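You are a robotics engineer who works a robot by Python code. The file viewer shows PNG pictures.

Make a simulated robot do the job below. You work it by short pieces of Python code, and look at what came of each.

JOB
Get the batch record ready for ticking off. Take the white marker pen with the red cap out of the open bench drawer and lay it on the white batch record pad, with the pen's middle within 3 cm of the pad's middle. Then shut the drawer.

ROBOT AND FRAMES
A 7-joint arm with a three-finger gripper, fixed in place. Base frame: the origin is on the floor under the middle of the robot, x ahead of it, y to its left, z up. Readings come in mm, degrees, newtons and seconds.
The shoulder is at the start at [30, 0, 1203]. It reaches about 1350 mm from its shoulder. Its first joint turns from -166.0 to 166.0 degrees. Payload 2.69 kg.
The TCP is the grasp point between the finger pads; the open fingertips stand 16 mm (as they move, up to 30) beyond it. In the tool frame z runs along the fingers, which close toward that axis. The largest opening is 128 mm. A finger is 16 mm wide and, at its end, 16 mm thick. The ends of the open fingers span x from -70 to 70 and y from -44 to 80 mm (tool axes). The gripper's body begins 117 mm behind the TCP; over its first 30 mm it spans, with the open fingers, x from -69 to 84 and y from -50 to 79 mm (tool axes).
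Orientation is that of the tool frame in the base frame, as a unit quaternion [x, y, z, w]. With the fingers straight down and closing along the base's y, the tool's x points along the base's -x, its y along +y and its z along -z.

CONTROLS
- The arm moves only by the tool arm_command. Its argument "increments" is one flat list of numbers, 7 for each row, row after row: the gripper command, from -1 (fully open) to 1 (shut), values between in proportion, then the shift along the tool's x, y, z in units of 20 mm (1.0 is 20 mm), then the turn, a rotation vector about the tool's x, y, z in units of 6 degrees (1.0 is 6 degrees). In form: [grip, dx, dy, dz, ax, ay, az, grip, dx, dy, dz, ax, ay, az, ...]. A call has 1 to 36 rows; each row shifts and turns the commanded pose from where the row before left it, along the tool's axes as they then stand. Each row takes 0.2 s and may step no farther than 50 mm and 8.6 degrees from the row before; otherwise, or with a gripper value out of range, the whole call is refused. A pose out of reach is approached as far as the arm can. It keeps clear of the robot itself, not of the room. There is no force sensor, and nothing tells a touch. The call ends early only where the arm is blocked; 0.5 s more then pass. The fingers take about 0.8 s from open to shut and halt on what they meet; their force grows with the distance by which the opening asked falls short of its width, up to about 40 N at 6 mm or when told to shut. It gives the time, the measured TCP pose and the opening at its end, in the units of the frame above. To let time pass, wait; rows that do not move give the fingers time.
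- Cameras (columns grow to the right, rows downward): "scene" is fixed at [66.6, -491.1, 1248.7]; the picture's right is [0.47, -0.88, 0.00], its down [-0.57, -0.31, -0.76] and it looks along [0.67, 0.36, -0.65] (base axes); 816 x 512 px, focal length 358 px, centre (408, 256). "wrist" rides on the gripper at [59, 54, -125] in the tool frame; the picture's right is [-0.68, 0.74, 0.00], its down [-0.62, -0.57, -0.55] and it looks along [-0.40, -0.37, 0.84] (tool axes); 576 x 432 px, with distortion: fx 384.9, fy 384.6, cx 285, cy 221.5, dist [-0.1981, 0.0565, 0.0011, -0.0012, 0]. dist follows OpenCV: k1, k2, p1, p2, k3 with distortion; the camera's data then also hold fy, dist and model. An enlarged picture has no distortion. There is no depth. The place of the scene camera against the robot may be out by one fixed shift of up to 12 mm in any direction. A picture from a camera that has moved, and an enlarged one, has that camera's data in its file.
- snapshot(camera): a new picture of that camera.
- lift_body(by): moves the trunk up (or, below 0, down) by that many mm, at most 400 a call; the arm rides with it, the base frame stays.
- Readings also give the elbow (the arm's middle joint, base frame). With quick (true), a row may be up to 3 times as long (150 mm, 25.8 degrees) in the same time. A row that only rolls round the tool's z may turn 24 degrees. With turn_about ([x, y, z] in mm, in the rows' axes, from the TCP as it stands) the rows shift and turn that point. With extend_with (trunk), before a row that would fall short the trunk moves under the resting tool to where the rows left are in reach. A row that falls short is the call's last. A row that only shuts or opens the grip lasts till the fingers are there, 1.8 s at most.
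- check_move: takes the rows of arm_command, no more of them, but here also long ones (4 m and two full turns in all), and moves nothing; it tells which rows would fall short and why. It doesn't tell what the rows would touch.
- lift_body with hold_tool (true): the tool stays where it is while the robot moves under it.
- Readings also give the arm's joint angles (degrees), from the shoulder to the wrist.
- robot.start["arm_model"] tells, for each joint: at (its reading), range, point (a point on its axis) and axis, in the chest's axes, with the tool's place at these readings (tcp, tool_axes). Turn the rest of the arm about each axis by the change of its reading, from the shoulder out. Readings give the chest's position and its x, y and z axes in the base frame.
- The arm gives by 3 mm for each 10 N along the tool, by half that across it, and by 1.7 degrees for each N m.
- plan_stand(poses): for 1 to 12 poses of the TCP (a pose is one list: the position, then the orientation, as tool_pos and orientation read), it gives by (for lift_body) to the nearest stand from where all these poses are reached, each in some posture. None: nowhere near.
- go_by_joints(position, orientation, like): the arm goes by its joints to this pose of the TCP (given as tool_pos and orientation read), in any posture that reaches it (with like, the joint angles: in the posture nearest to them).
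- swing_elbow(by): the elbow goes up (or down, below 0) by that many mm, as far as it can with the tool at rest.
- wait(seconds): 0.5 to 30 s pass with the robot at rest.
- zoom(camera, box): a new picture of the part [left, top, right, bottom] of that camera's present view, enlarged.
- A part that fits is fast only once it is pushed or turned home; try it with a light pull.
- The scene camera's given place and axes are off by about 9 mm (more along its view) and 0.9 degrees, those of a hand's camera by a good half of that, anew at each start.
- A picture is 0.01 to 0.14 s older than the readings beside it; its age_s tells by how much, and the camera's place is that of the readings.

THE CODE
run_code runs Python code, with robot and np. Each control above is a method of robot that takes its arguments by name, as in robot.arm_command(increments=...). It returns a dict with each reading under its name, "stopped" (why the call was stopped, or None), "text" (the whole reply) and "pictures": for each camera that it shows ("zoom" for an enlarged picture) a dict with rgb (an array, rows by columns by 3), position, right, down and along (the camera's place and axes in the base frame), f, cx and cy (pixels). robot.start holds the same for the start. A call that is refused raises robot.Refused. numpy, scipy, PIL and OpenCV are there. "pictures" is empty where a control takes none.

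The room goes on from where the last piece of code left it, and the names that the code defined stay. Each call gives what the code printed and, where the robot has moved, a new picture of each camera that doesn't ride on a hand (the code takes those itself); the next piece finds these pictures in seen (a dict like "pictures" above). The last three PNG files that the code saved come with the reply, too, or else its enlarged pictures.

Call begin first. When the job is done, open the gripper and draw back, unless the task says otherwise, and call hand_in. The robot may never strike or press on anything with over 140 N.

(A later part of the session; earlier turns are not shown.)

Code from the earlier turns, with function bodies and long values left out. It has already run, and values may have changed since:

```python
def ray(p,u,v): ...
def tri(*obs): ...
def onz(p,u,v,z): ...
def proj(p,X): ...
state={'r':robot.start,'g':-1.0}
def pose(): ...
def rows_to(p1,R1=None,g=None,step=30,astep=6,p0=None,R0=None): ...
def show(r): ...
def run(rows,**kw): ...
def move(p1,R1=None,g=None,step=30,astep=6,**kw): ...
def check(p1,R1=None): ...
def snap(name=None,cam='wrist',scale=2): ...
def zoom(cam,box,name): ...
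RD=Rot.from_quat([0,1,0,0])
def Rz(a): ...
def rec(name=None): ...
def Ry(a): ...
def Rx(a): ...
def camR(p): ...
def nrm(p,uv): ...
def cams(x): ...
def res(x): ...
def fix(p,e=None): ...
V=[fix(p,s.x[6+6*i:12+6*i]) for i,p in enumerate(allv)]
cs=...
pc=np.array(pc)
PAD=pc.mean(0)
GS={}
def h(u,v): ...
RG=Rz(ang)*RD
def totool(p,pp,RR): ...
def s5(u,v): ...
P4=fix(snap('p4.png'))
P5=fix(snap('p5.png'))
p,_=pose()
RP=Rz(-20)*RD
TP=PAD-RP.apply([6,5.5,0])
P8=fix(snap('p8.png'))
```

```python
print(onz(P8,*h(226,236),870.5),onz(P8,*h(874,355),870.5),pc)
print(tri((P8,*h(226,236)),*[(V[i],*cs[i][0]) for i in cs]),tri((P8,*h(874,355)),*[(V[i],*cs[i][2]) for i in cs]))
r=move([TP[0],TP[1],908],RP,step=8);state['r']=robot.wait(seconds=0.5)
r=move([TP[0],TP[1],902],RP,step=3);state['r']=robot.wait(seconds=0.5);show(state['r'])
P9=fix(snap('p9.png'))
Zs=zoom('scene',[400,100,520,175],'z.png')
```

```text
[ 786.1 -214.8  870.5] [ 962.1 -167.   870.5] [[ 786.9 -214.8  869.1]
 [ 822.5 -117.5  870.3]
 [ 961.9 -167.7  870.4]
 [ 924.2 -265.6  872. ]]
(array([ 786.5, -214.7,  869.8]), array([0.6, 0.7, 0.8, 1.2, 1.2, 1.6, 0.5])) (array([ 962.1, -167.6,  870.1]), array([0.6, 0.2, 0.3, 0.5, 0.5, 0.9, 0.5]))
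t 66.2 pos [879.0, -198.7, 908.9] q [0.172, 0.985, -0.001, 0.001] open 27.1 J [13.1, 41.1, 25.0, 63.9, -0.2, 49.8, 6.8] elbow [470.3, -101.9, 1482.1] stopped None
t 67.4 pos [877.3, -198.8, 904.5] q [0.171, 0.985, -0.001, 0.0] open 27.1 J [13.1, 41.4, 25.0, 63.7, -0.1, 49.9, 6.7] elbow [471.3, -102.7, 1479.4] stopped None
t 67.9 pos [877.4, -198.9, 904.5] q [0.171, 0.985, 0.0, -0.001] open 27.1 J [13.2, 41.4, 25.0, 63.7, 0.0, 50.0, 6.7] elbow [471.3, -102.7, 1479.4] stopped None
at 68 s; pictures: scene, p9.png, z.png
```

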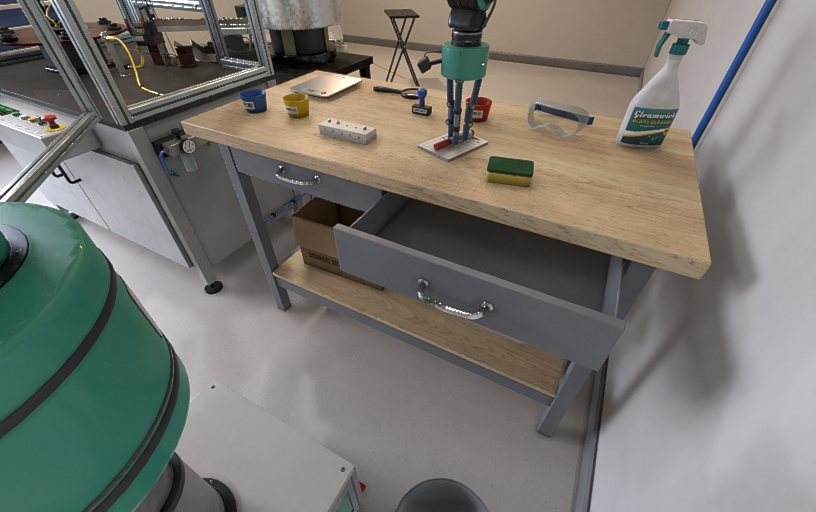

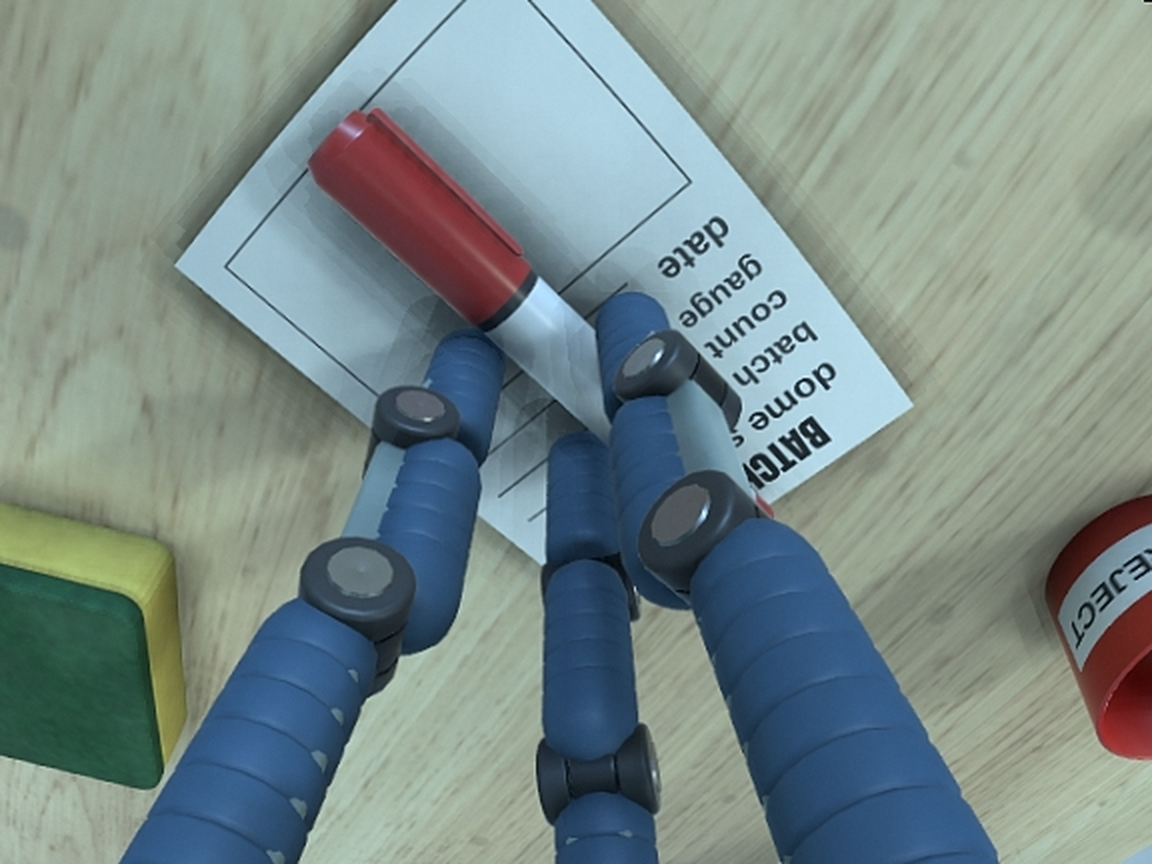

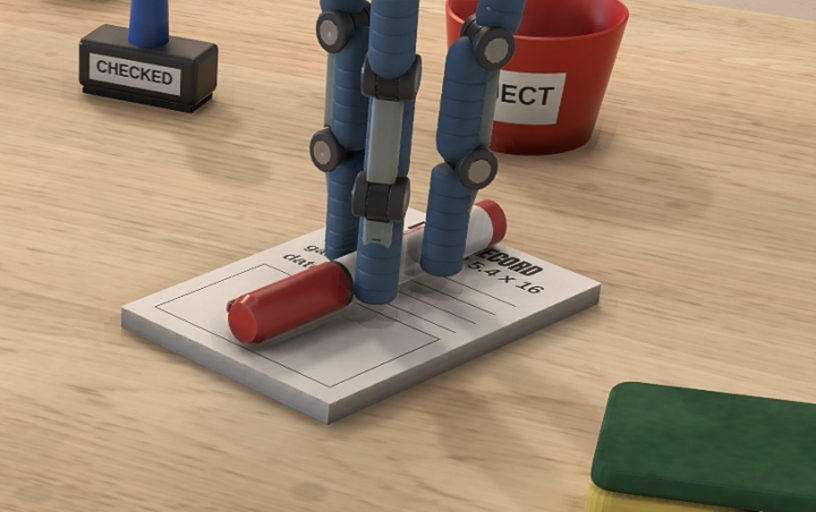

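```python
r=run([[0.72,0,0,1.5/20,0,0,0]]*2);state['r']=robot.wait(seconds=0.5);show(state['r'])
P10=fix(snap('p9.png'))
Zs=zoom('scene',[400,100,520,175],'z.png')
```

```text
t 68.6 pos [877.6, -198.8, 904.4] q [0.174, 0.985, 0.001, -0.001] open 27.1 J [13.2, 41.5, 25.0, 63.6, 0.0, 50.0, 7.0] elbow [470.1, -104.0, 1477.0] stopped None
t 69.1 pos [877.7, -198.7, 904.4] q [0.176, 0.984, 0.0, 0.0] open 27.1 J [13.1, 41.5, 25.0, 63.6, 0.0, 50.0, 7.1] elbow [470.1, -104.0, 1477.0] stopped None
at 69 s; pictures: scene, p9.png, z.png
```

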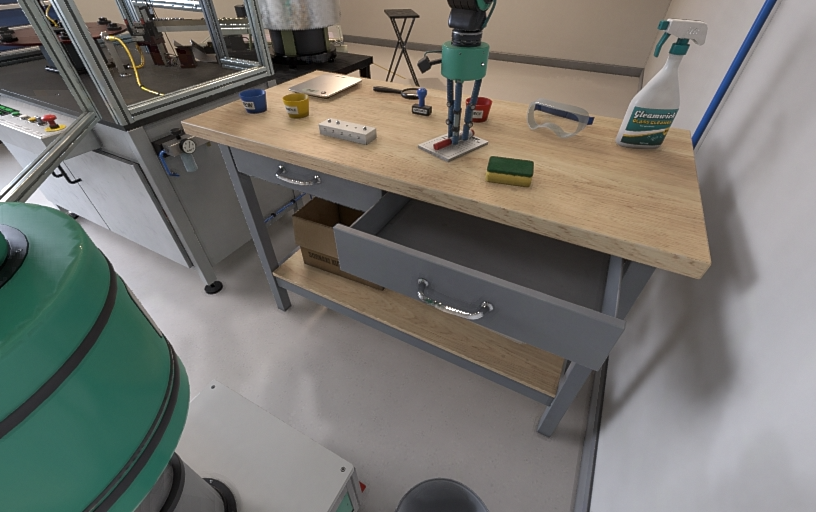

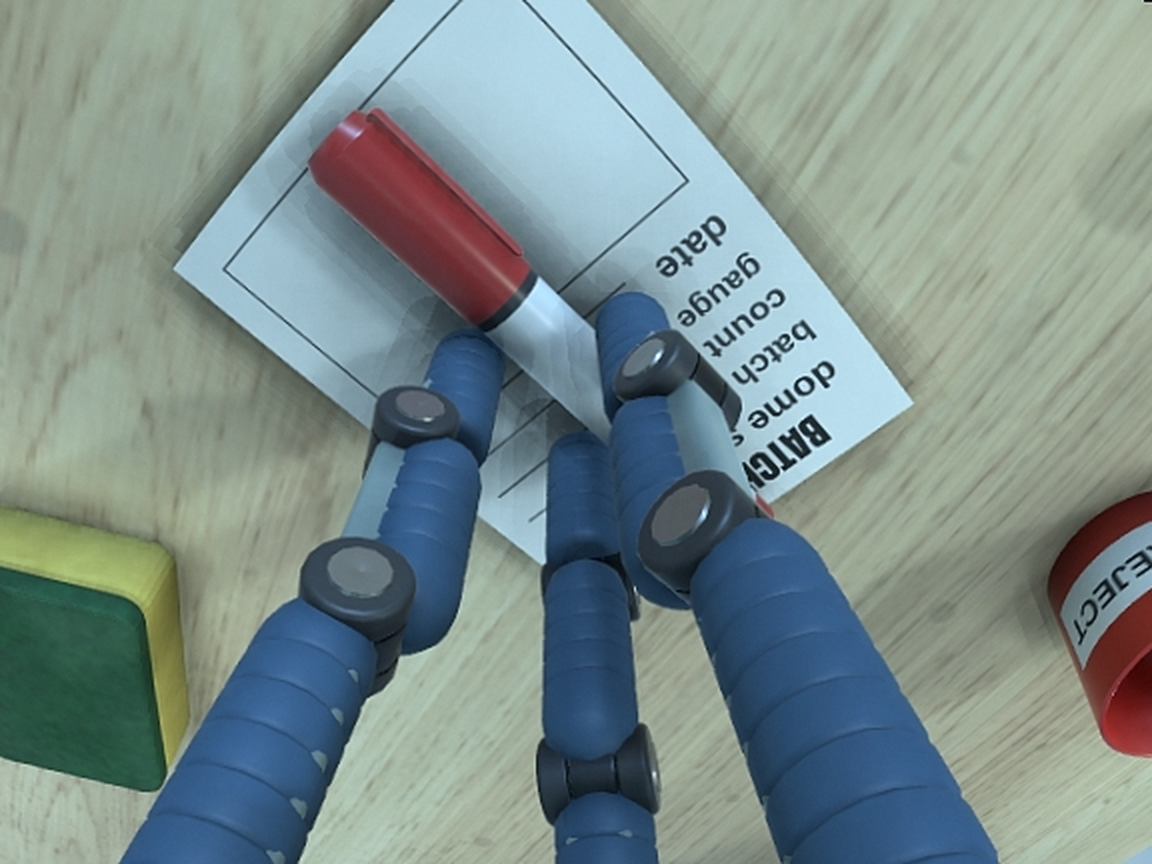

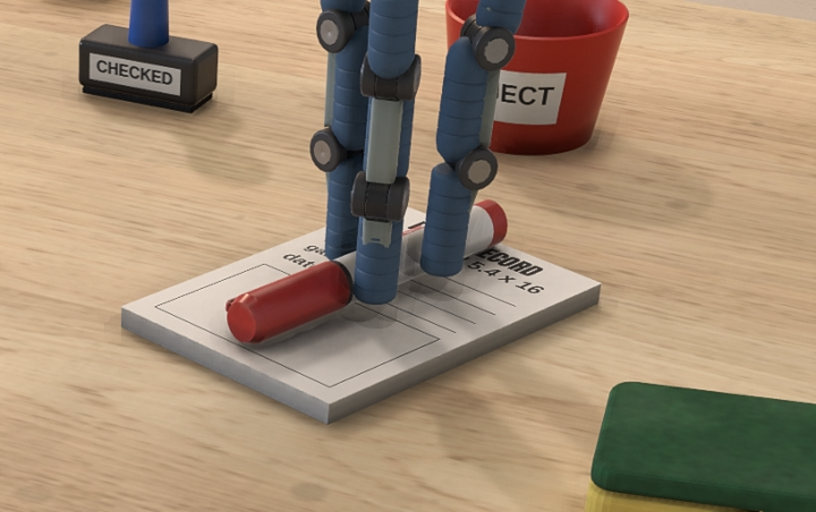

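```python
for nm,P,a,b in [('P8',P8,(226,236),(874,355)),('P9',P9,(175,265),(913,405)),('P10',P10,(173,268),(914,404))]:
    A_=onz(P,*h(*a),870.3);B_=onz(P,*h(*b),870.3);L=np.linalg.norm(A_-B_);H=P['position'][2]-870.3
    print(nm,A_,B_,L,'cam height nominal',H,'from scale',H*np.linalg.norm(pc[0]-pc[2])/L)
print('P5 cam height over floor',P5['position'][2]-711.5, onz(P5,*h(1122,50),711.5),onz(P5,*h(998,190),711.5), onz(P5,*h(62,282),711.5))
print('P4',[onz(P4,*h(*q),720) for q in [(480,337),(533,279),(327,136)]])
```

```text
P8 [ 786.  -214.8  870.3] [ 962.3 -167.   870.3] 182.5785405565741 cam height nominal 192.64142057230924 from scale 191.18722680771444
P9 [ 786.2 -214.8  870.3] [ 962.2 -167.4  870.3] 182.3462917871545 cam height nominal 162.02530911583062 from scale 161.00703619428745
P10 [ 785.  -214.1  870.3] [ 961.1 -167.2  870.3] 182.29260280617905 cam height nominal 161.31594055453297 from scale 160.3493380945249
P5 cam height over floor 160.05006044519143 [ 596.6 -385.3  711.5] [ 612.6 -420.8  711.5] [ 517.9 -614.7  711.5]
P4 [array([ 581.7, -535.6,  720. ]), array([ 576.6, -518.7,  720. ]), array([ 530. , -536.3,  720. ])]
at 69 s; pictures: none, as the robot has not moved
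```

```python
r=run([[0.72,0,0,-1/20,0,0,0]]*2);state['r']=robot.wait(seconds=0.5);show(state['r'])
if state['r']['tool_pos'][2]<905.6:
    r=run([[g,0,0,0,0,0,0] for g in (0.65,0.6,0.55,0.5,0.45,0.4,0.3,0.2,0.1,0.1)]);state['r']=robot.wait(seconds=1);show(state['r'])
P11=fix(snap('p9.png'))
Zs=zoom('scene',[400,100,520,175],'z.png')
```

```text
t 69.6 pos [877.7, -198.7, 904.5] q [0.176, 0.984, 0.001, 0.001] open 27.1 J [13.2, 41.4, 25.0, 63.7, 0.1, 49.9, 7.1] elbow [473.1, -103.8, 1479.0] stopped None
t 70.1 pos [877.6, -198.6, 904.5] q [0.176, 0.984, 0.001, 0.001] open 27.1 J [13.2, 41.4, 25.0, 63.7, 0.1, 49.9, 7.1] elbow [473.1, -103.8, 1479.0] stopped None
t 73.5 pos [877.6, -197.3, 899.6] q [0.176, 0.984, -0.001, 0.001] open 57.3 J [13.1, 41.5, 25.2, 63.8, -0.2, 49.4, 7.4] elbow [472.7, -104.2, 1479.1] stopped None
t 74.5 pos [877.6, -197.3, 899.6] q [0.176, 0.984, -0.001, 0.001] open 57.3 J [13.1, 41.5, 25.2, 63.8, -0.2, 49.4, 7.4] elbow [472.7, -104.2, 1479.1] stopped None
at 75 s; pictures: scene, p9.png, z.png
```

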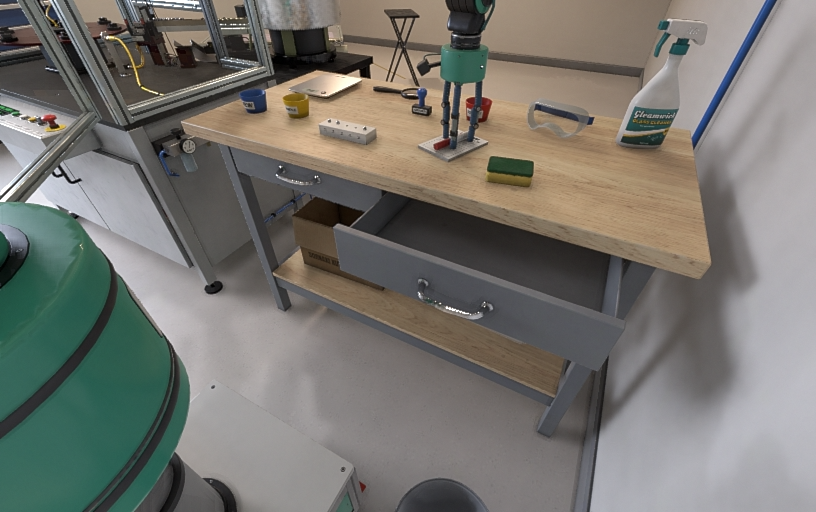

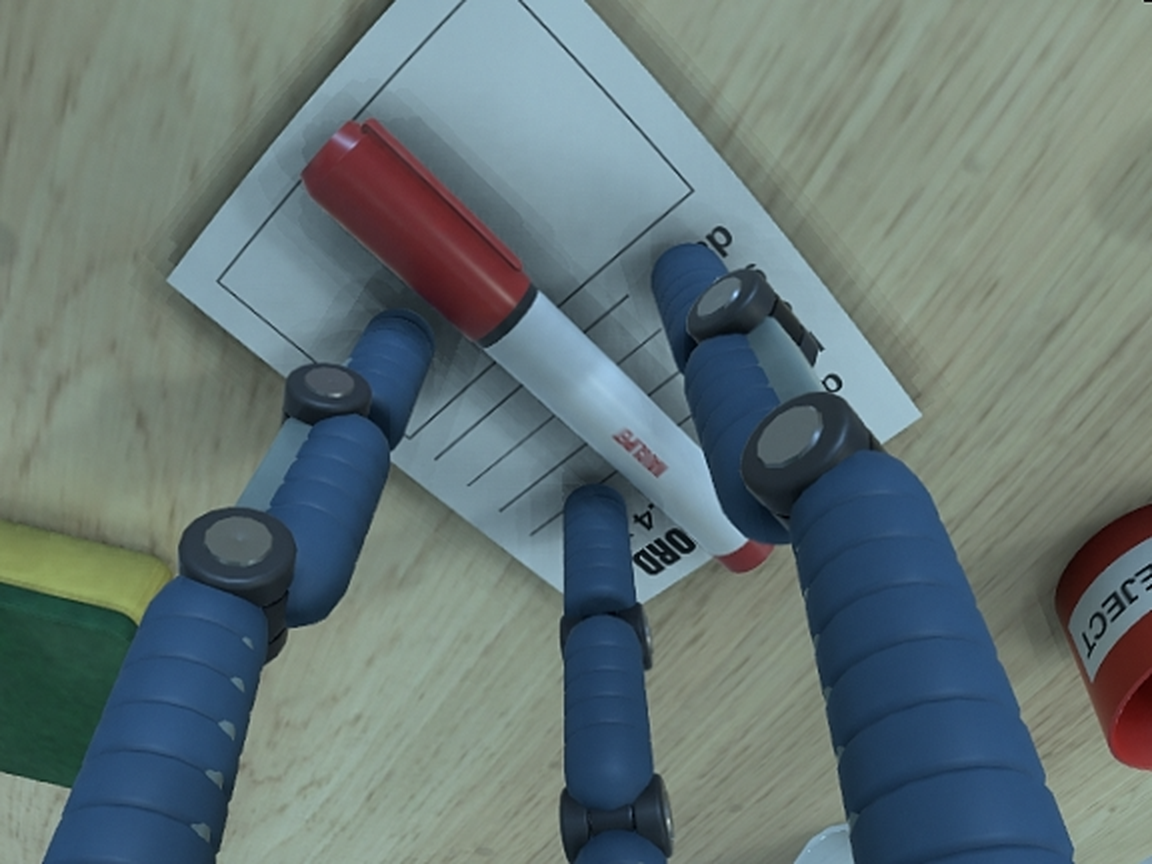

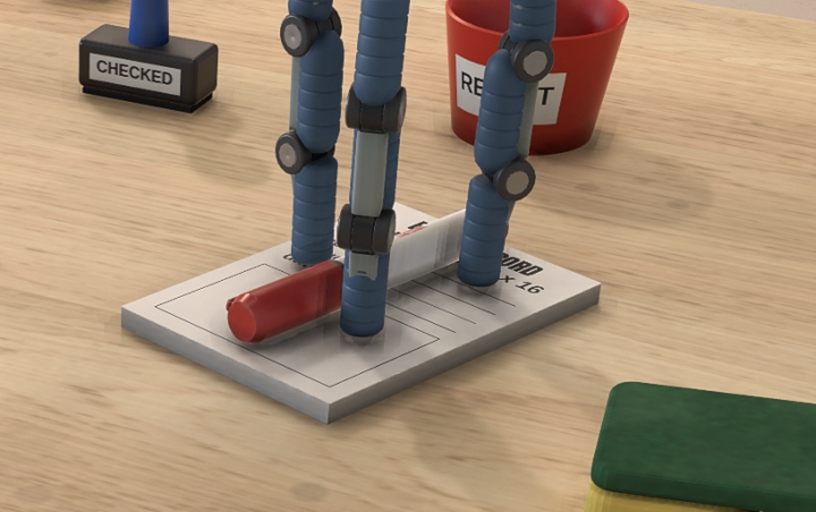

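```python
p,R_=pose()
r=move([p[0],p[1],940],R_,step=8)
r=move([p[0],p[1],1000],R_,step=20)
r=move([830,-180,1000],RD,g=-1,step=20);state['r']=robot.wait(seconds=1)
P12=fix(snap('p12.png'))
```

```text
t 76.2 pos [878.0, -198.1, 939.6] q [0.176, 0.984, -0.002, 0.0] open 57.3 J [13.1, 39.2, 24.3, 64.5, -0.2, 51.8, 7.3] elbow [457.8, -99.5, 1497.8] stopped None
t 77.6 pos [875.9, -197.6, 999.9] q [0.176, 0.984, -0.002, 0.0] open 57.3 J [13.1, 36.2, 22.8, 65.1, -0.2, 55.8, 7.3] elbow [442.3, -99.8, 1530.0] stopped None
t 78.9 pos [830.6, -179.6, 1001.6] q [-0.001, 1.0, 0.003, 0.007] open 127.4 J [12.8, 29.6, 26.0, 72.6, 0.5, 51.1, -13.4] elbow [408.0, -86.1, 1560.5] stopped None
at 80 s; pictures: scene, p12.png
```

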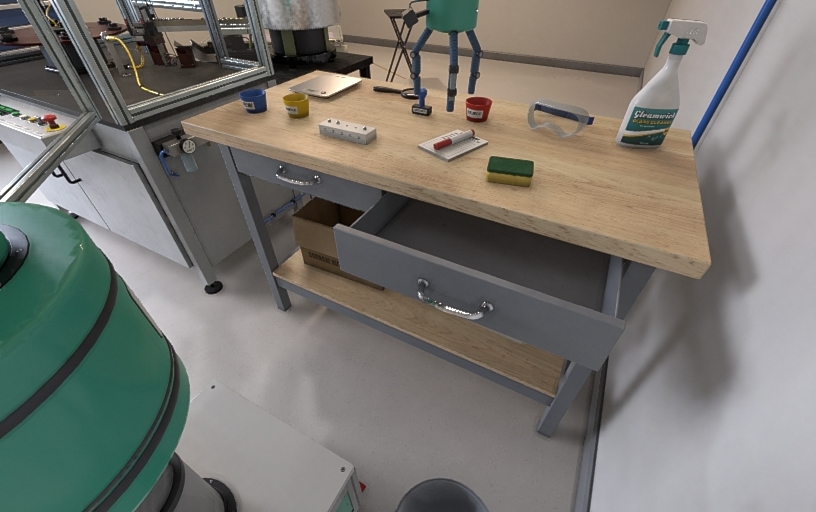

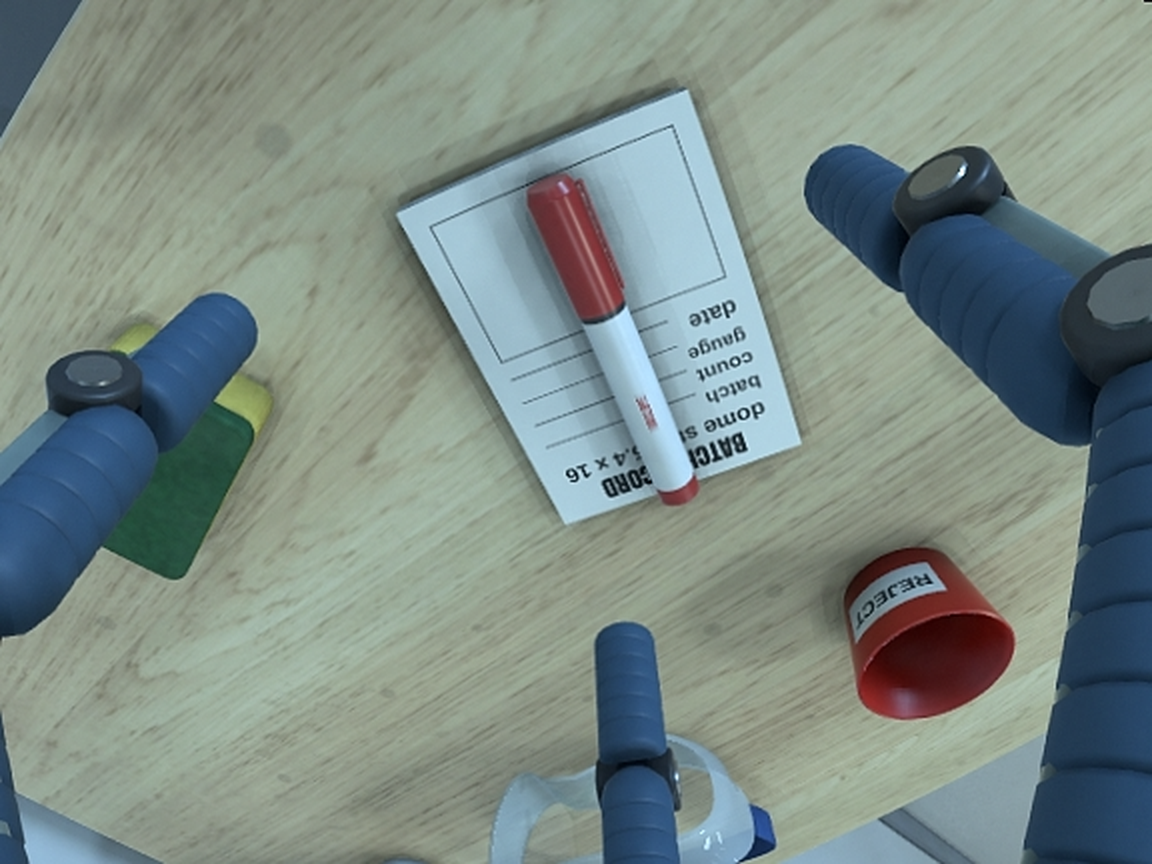

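```python
c4=np.array([onz(P12,*h(*q),870.4) for q in [(397,212),(686,90),(801,444),(565,523)]]);pe=np.array([onz(P12,*h(*q),879.5) for q in [(552,180),(681,497)]])
print(c4,c4.mean(0),pe,pe.mean(0),np.linalg.norm((pe.mean(0)-c4.mean(0))[:2]))
r=move([560,-150,1000],RD,step=30)
R45=Ry(-45)*RD
check([520,-100,930],R45)
for P,R_ in [([430,-245,750],Ry(-45)*RD),([430,-245,750],Ry(-55)*RD),([460,-245,750],Ry(-60)*RD),([700,-245,745],Ry(-55)*RD)]:
    print(robot.plan_stand(poses=[[*P,*R_.as_quat()]])['text'])
```

```text
[[ 785.1 -213.6  870.4]
 [ 821.7 -115.6  870.4]
 [ 961.3 -166.9  870.4]
 [ 924.2 -265.5  870.4]] [ 873.1 -190.4  870.4] [[ 812.5 -166.1  879.5]
 [ 941.6 -216.7  879.5]] [ 877.1 -191.4  879.5] 4.124618218528996
t 82.6 pos [559.2, -150.9, 1001.1] q [-0.001, 1.0, 0.001, -0.001] open 127.4 J [15.9, 1.9, 36.6, 105.5, 0.0, 36.2, -15.9] elbow [237.0, -57.7, 1665.1] stopped None
every row is in reach
by: 0.0
by: 0.0
by: 0.0
by: 0.0
at 83 s; pictures: scene
```

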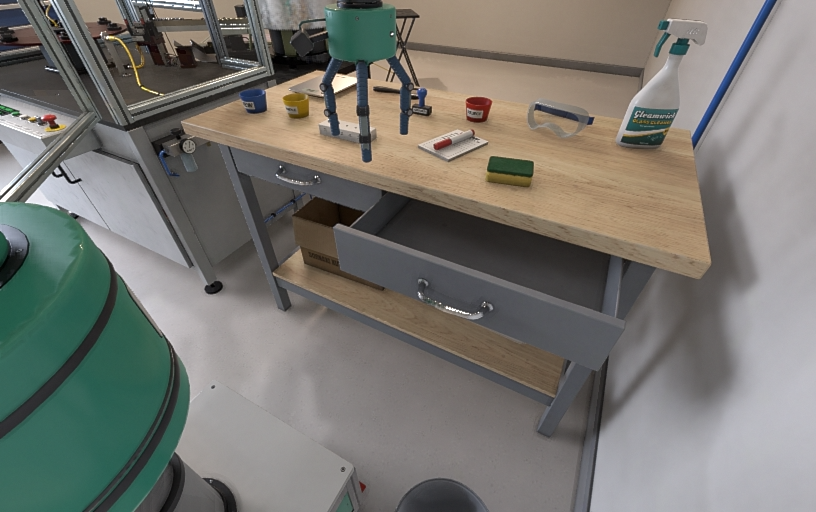

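```python
R30=Ry(-30)*RD
check([540,100,930],R30)
r=move([540,100,930],R30,step=30);state['r']=robot.wait(seconds=0.5)
D1=fix(snap('d1.png'))
check([440,-100,900],R30)
r=move([440,-100,900],R30,step=30);state['r']=robot.wait(seconds=0.5)
D2=fix(snap('d2.png'))
```

```text
every row is in reach
t 85.2 pos [539.9, 100.6, 929.4] q [-0.002, 0.966, -0.002, 0.257] open 127.4 J [-15.3, -39.3, 83.3, 99.9, -47.1, 10.6, 59.7] elbow [83.1, 11.6, 1557.5] stopped None
every row is in reach
t 87.8 pos [439.0, -98.6, 899.5] q [0.002, 0.965, 0.003, 0.26] open 127.4 J [20.5, -35.9, 73.9, 118.6, -64.3, -11.6, 46.1] elbow [70.8, -19.7, 1591.7] stopped None
at 88 s; pictures: scene, d1.png, d2.png
```

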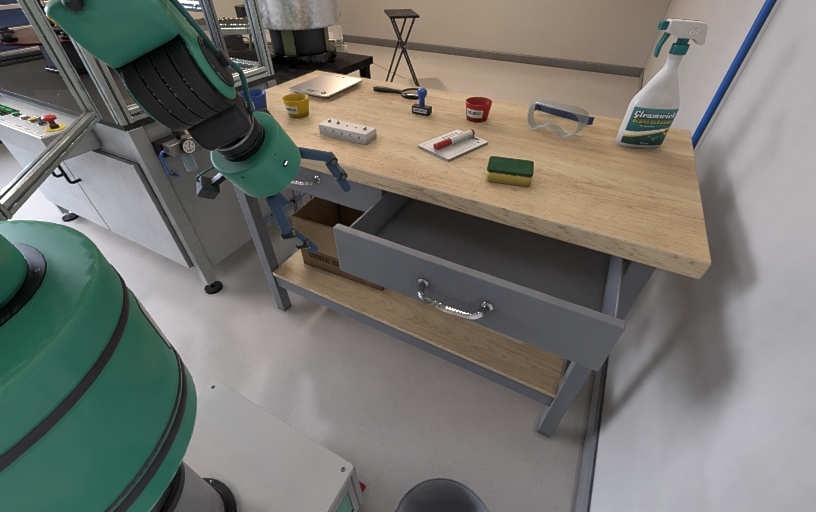

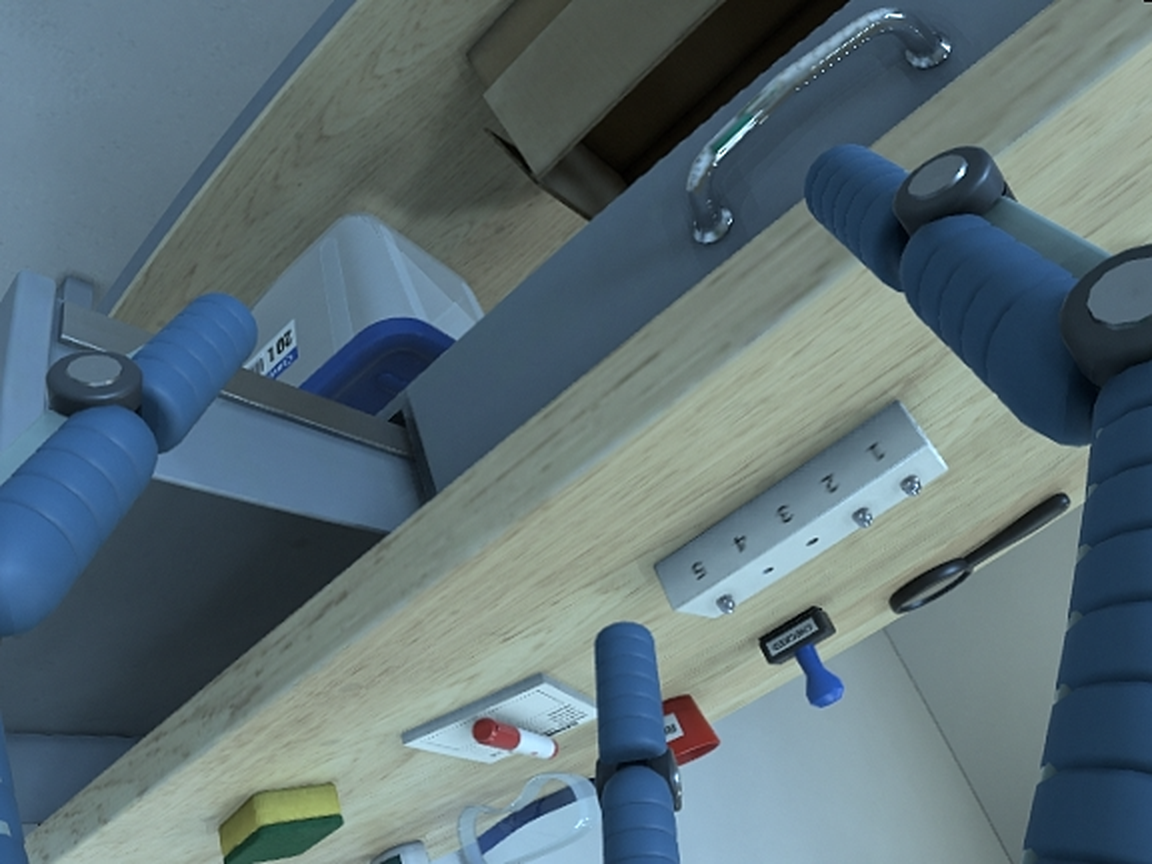

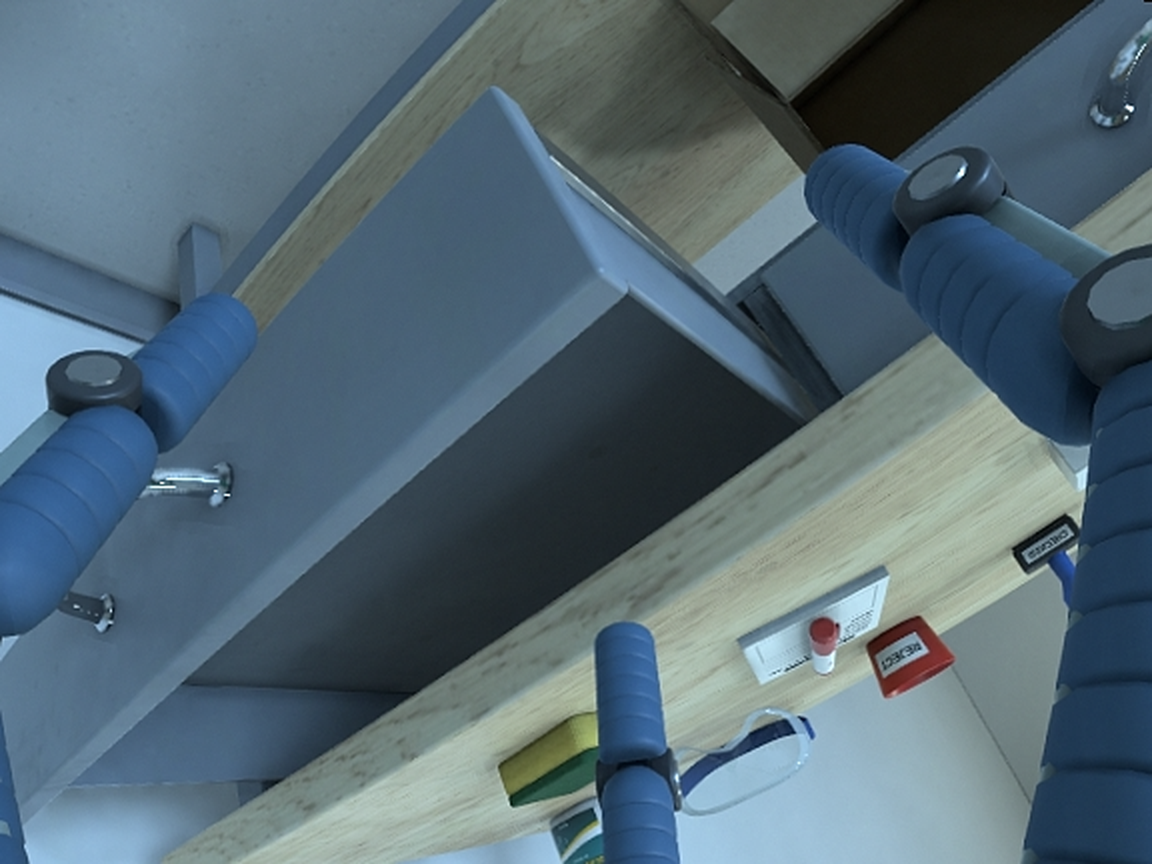

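```python
print('left handle base',tri((D1,*h(712,225)),(D2,*h(1112,111))))
print('left front lower corner',tri((D1,*h(407,391)),(D2,*h(762,268))))
print('open front lower-left',tri((D1,*h(20,272)),(D2,*h(493,88))))
print('handle base L',tri((D2,*h(222,484)),(fix(GS[1.0][1]),410,84)))
print('handle base R',tri((D2,*h(105,612)),(V[1],*h(668,330)),(fix(GS[0.0][1]),303,170)))
def onx(p,u,v,x):
    o,d=ray(p,u,v);return o+d*(x-o[0])/d[0]
print([onx(D2,*h(*q),495) for q in [(493,88),(600,270),(222,484),(105,612)]])
def checkpath(pts):
    p0,R0=pose();rows=[]
    for P,R_ in pts:
        rows+=rows_to(P,R_,step=48,astep=8,p0=p0,R0=R0);p0,R0=np.array(P,float),R_
    print(len(rows),robot.check_move(increments=[float(x) for row in rows for x in row])['text'])
for t in (40,50,60):
    R_=Ry(-t)*RD
    checkpath([([420,-220,860],Ry(-30)*RD),([440,-220,765],R_),([690,-220,765],R_)])
```

```text
left handle base (array([712.4, 134.8, 762.1]), array([0.6, 0.6]))
left front lower corner (array([709.1, -66. , 706.6]), array([3.6, 3.6]))
open front lower-left (array([493.2, -90.2, 706.9]), array([0.2, 0.2]))
handle base L (array([ 492.5, -291.6,  762.7]), array([0.8, 0.8]))
handle base R (array([ 493.7, -424.4,  759.2]), array([1. , 0.3, 1.2]))
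[array([495. , -90.7, 703.7]), array([495. , -90.5, 818.3]), array([ 495. , -296.8,  758.1]), array([ 495. , -429.7,  756. ])]
12 every row is in reach
12 every row is in reach
13 every row is in reach
at 88 s; pictures: scene
```

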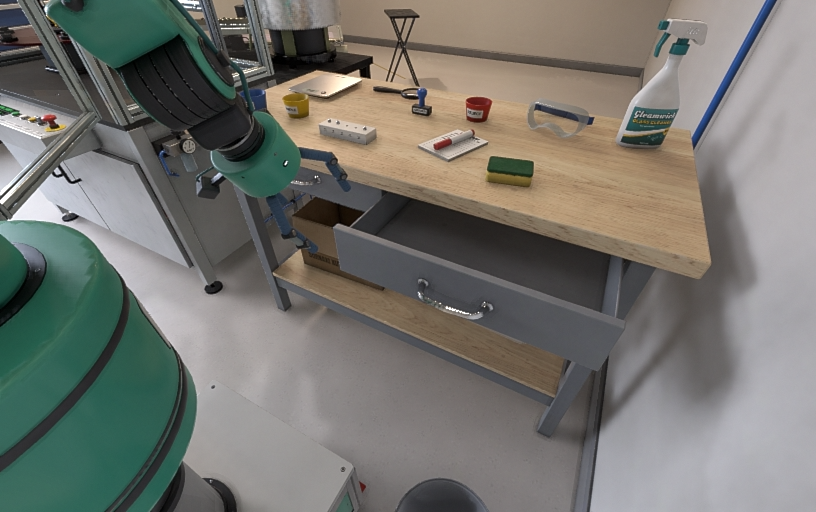

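```python
RS=Ry(-60)*RD
checkpath([([410,-235,860],Ry(-40)*RD),([420,-245,750],RS),([690,-245,750],RS)])
r=run([[1,0,0,0,0,0,0]])
r=move([410,-235,860],Ry(-40)*RD,step=20,astep=3)
r=move([420,-245,750],RS,step=15,astep=3);state['r']=robot.wait(seconds=0.5)
r=move([445,-245,750],RS,step=10,astep=3);state['r']=robot.wait(seconds=0.5)
D3=fix(snap('d3.png'))
```

```text
13 every row is in reach
t 89.6 pos [438.9, -98.7, 899.8] q [0.003, 0.966, 0.0, 0.26] open 2.2 J [20.2, -36.3, 74.1, 118.6, -63.9, -11.1, 46.1] elbow [69.8, -13.6, 1588.2] stopped None
t 92.3 pos [411.3, -236.6, 859.1] q [-0.002, 0.939, 0.003, 0.343] open 2.2 J [50.0, -23.0, 81.0, 108.6, -66.3, -33.0, 19.8] elbow [125.0, -113.3, 1557.5] stopped None
t 94.3 pos [419.3, -245.5, 752.3] q [-0.001, 0.865, -0.001, 0.501] open 2.2 J [59.0, 10.4, 81.9, 97.0, -54.9, -65.1, -8.9] elbow [195.5, -277.3, 1402.6] stopped None
t 95.8 pos [444.5, -246.0, 748.4] q [0.0, 0.867, -0.002, 0.499] open 2.2 J [54.7, 10.9, 81.4, 95.7, -51.2, -64.8, -7.4] elbow [217.0, -266.4, 1398.7] stopped None
at 96 s; pictures: scene, d3.png
```

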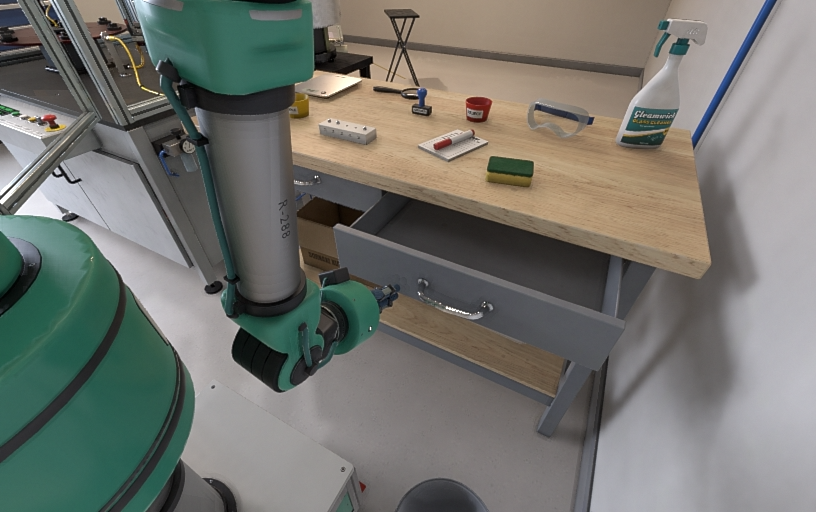

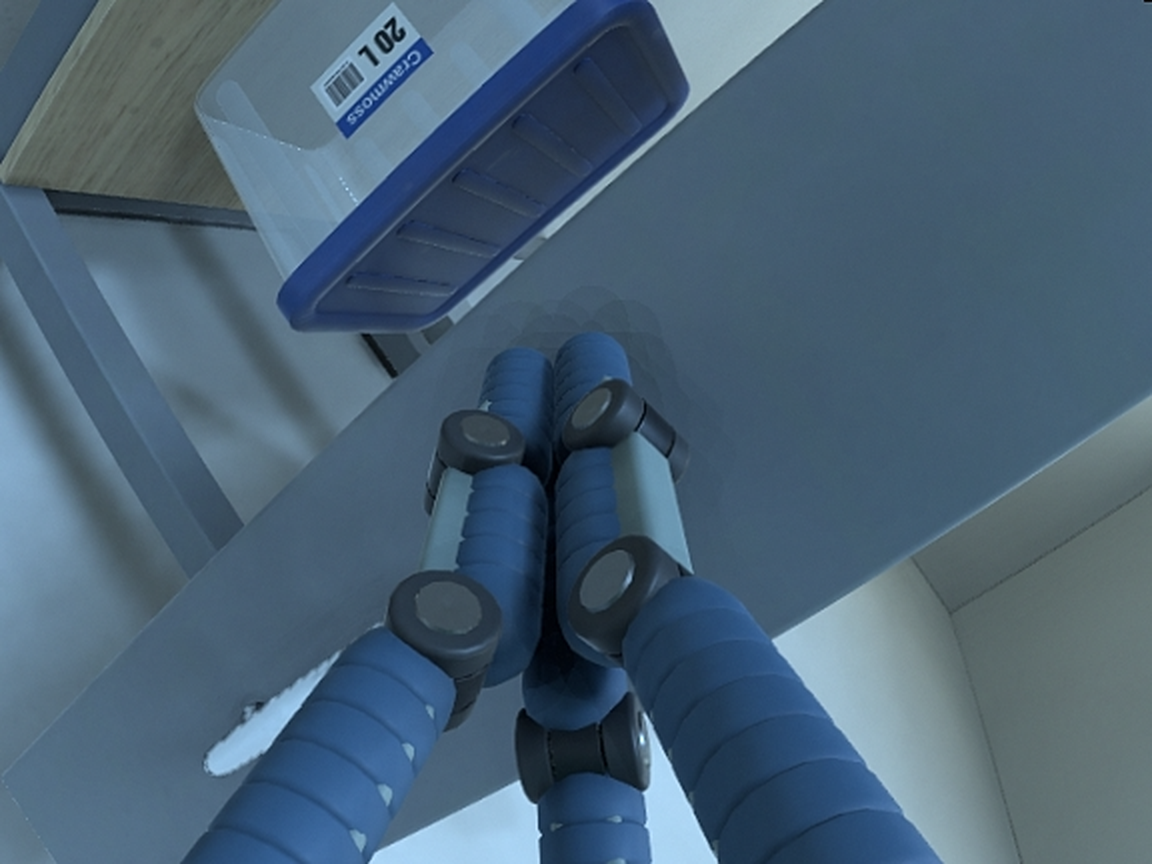

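```python
cmd=np.array([445,-245,750.])
def push(dx,step):
    global cmd
    n=int(np.ceil(abs(dx)/step));d=RS.inv().apply([dx/n,0,0])/20
    r=run([[1,*d,0,0,0]]*n);cmd=cmd+[dx,0,0]
    state['r']=robot.wait(seconds=0.5);print('cmd',cmd,'meas',state['r']['tool_pos'],'lag',cmd-state['r']['tool_pos']);return r
push(35,3)
if cmd[0]-state['r']['tool_pos'][0]<10: push(100,6)
D4=fix(snap('d3.png'))
```

```text
t 99.0 pos [479.7, -246.1, 748.4] q [0.0, 0.866, -0.002, 0.499] open 2.2 J [49.7, 11.6, 80.4, 94.0, -47.0, -64.0, -5.4] elbow [243.3, -250.2, 1399.6] stopped None
cmd [ 480. -245.  750.] meas [479.8, -246.0, 748.4] lag [0.2 1.  1.6]
t 103.3 pos [579.1, -244.8, 749.7] q [0.0, 0.866, -0.001, 0.5] open 2.2 J [38.7, 15.0, 76.8, 88.0, -38.6, -59.9, 0.0] elbow [303.0, -216.6, 1396.2] stopped None
cmd [ 580. -245.  750.] meas [579.2, -244.8, 749.7] lag [ 0.8 -0.2  0.3]
at 104 s; pictures: scene, d3.png
```

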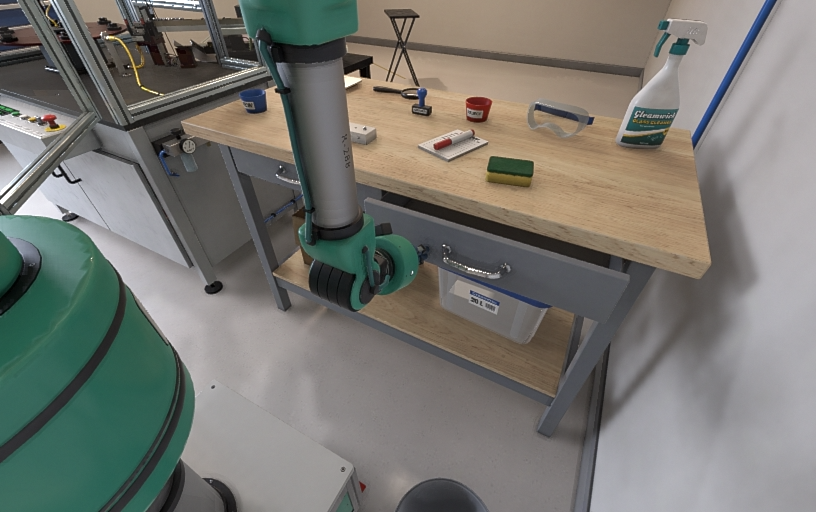

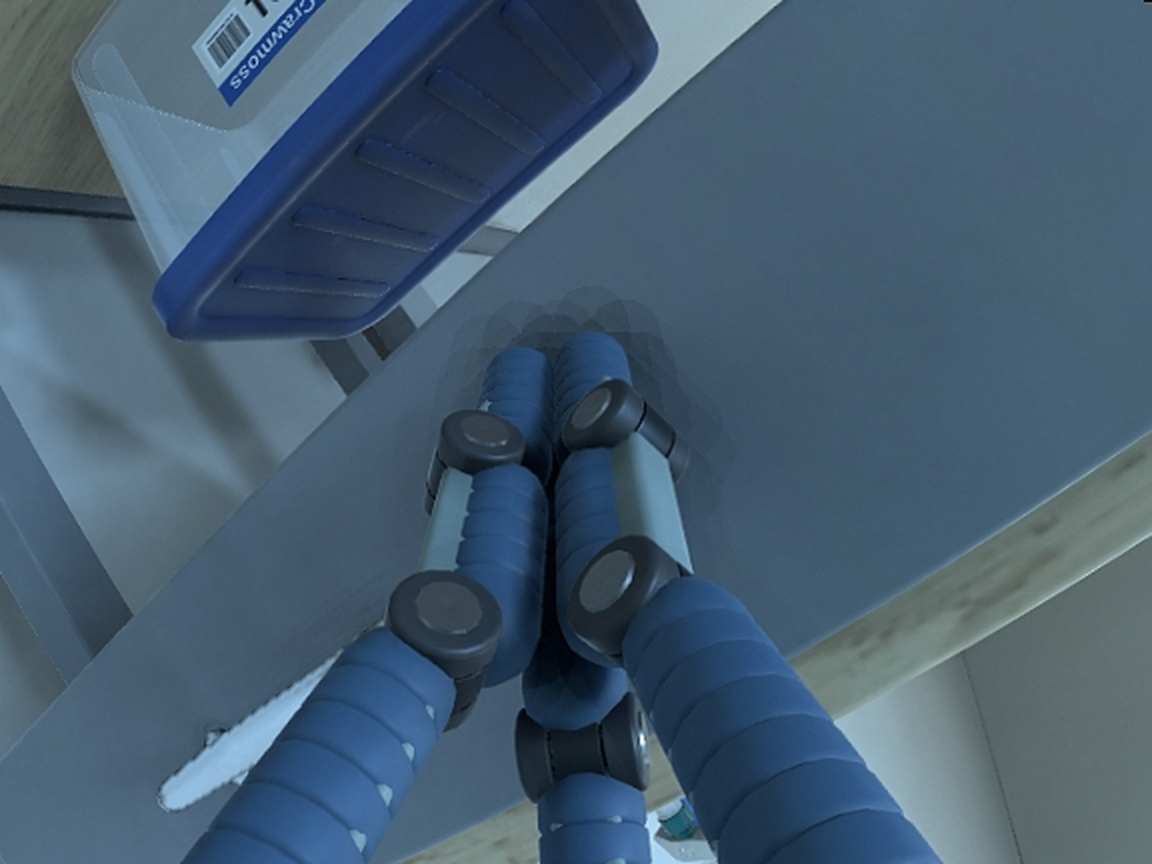

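```python
push(90,5)
D5=fix(snap('d3.png'))
Zs=zoom('scene',[330,150,670,330],'z.png')
```

```text
t 107.7 pos [669.2, -245.7, 749.5] q [0.0, 0.866, -0.001, 0.5] open 2.2 J [31.7, 19.4, 72.7, 81.6, -33.7, -54.6, 3.9] elbow [340.6, -191.2, 1391.4] stopped None
cmd [ 670. -245.  750.] meas [669.2, -245.9, 749.4] lag [0.8 0.9 0.6]
at 108 s; pictures: scene, d3.png, z.png
```

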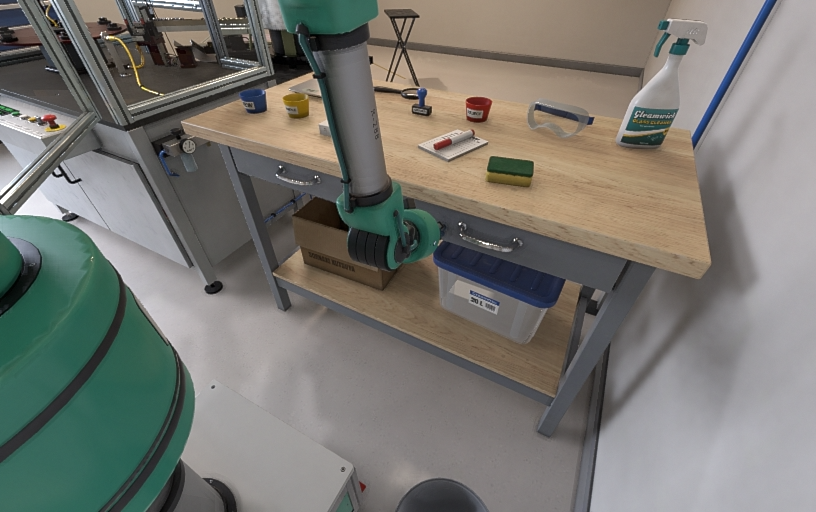

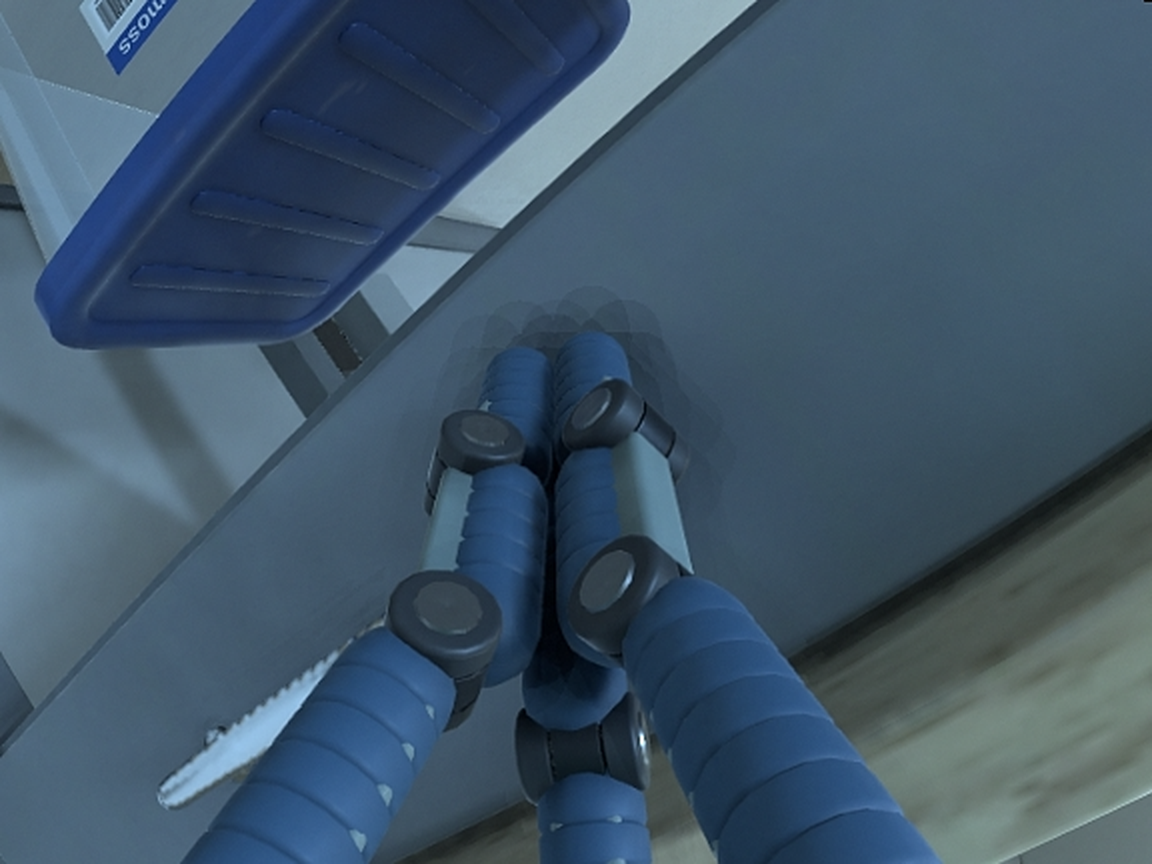

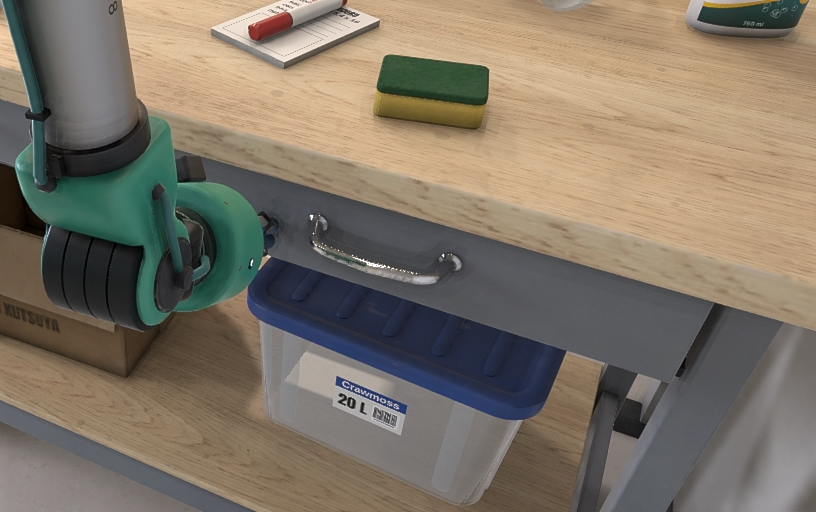

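```python
for i in range(9):
    push(3,1.5)
    if cmd[0]-state['r']['tool_pos'][0]>4: break
D6=fix(snap('d3.png'))
Zs=zoom('scene',[330,150,670,330],'z.png')
```

```text
t 109.0 pos [671.8, -246.1, 747.9] q [0.0, 0.866, -0.001, 0.5] open 2.2 J [31.5, 19.6, 72.5, 81.3, -33.6, -54.4, 4.0] elbow [340.2, -189.6, 1391.9] stopped None
cmd [ 673. -245.  750.] meas [671.6, -246.0, 747.8] lag [1.4 1.  2.2]
t 110.3 pos [674.4, -246.1, 748.4] q [0.0, 0.866, -0.001, 0.5] open 2.2 J [31.3, 19.8, 72.4, 81.1, -33.5, -54.2, 4.1] elbow [342.1, -188.7, 1390.2] stopped None
cmd [ 676. -245.  750.] meas [674.5, -246.1, 748.4] lag [1.5 1.1 1.6]
t 111.6 pos [679.1, -245.9, 747.4] q [-0.001, 0.867, -0.001, 0.499] open 2.2 J [31.1, 19.9, 72.2, 80.8, -33.3, -54.0, 4.2] elbow [344.8, -189.4, 1388.3] stopped None
cmd [ 679. -245.  750.] meas [679.1, -245.9, 747.5] lag [-0.1  0.9  2.5]
t 113.0 pos [682.5, -247.1, 748.9] q [-0.001, 0.866, -0.001, 0.5] open 2.2 J [30.9, 20.1, 72.1, 80.6, -33.3, -53.8, 4.4] elbow [346.8, -190.7, 1389.2] stopped None
cmd [ 682. -245.  750.] meas [682.6, -247.1, 748.9] lag [-0.6  2.1  1.1]
t 114.0 pos [684.9, -246.1, 749.2] q [-0.001, 0.866, -0.001, 0.499] open 2.2 J [30.7, 20.2, 71.9, 80.4, -33.2, -53.6, 4.5] elbow [347.5, -187.9, 1389.2] stopped None
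cmd [ 685. -245.  750.] meas [685.2, -246.3, 749.2] lag [-0.2  1.3  0.8]
t 115.1 pos [684.7, -244.9, 749.5] q [0.001, 0.866, -0.002, 0.5] open 2.2 J [30.7, 20.3, 71.9, 80.3, -33.1, -53.7, 4.5] elbow [347.8, -188.3, 1386.5] stopped None
cmd [ 688. -245.  750.] meas [684.7, -245.0, 749.5] lag [3.3 0.  0.5]
t 116.2 pos [684.8, -244.9, 749.5] q [0.0, 0.866, -0.001, 0.5] open 2.2 J [30.6, 20.3, 71.9, 80.3, -33.0, -53.6, 4.5] elbow [347.0, -186.0, 1388.6] stopped None
cmd [ 691. -245.  750.] meas [684.8, -244.8, 749.5] lag [ 6.2 -0.2  0.5]
at 117 s; pictures: scene, d3.png, z.png
```

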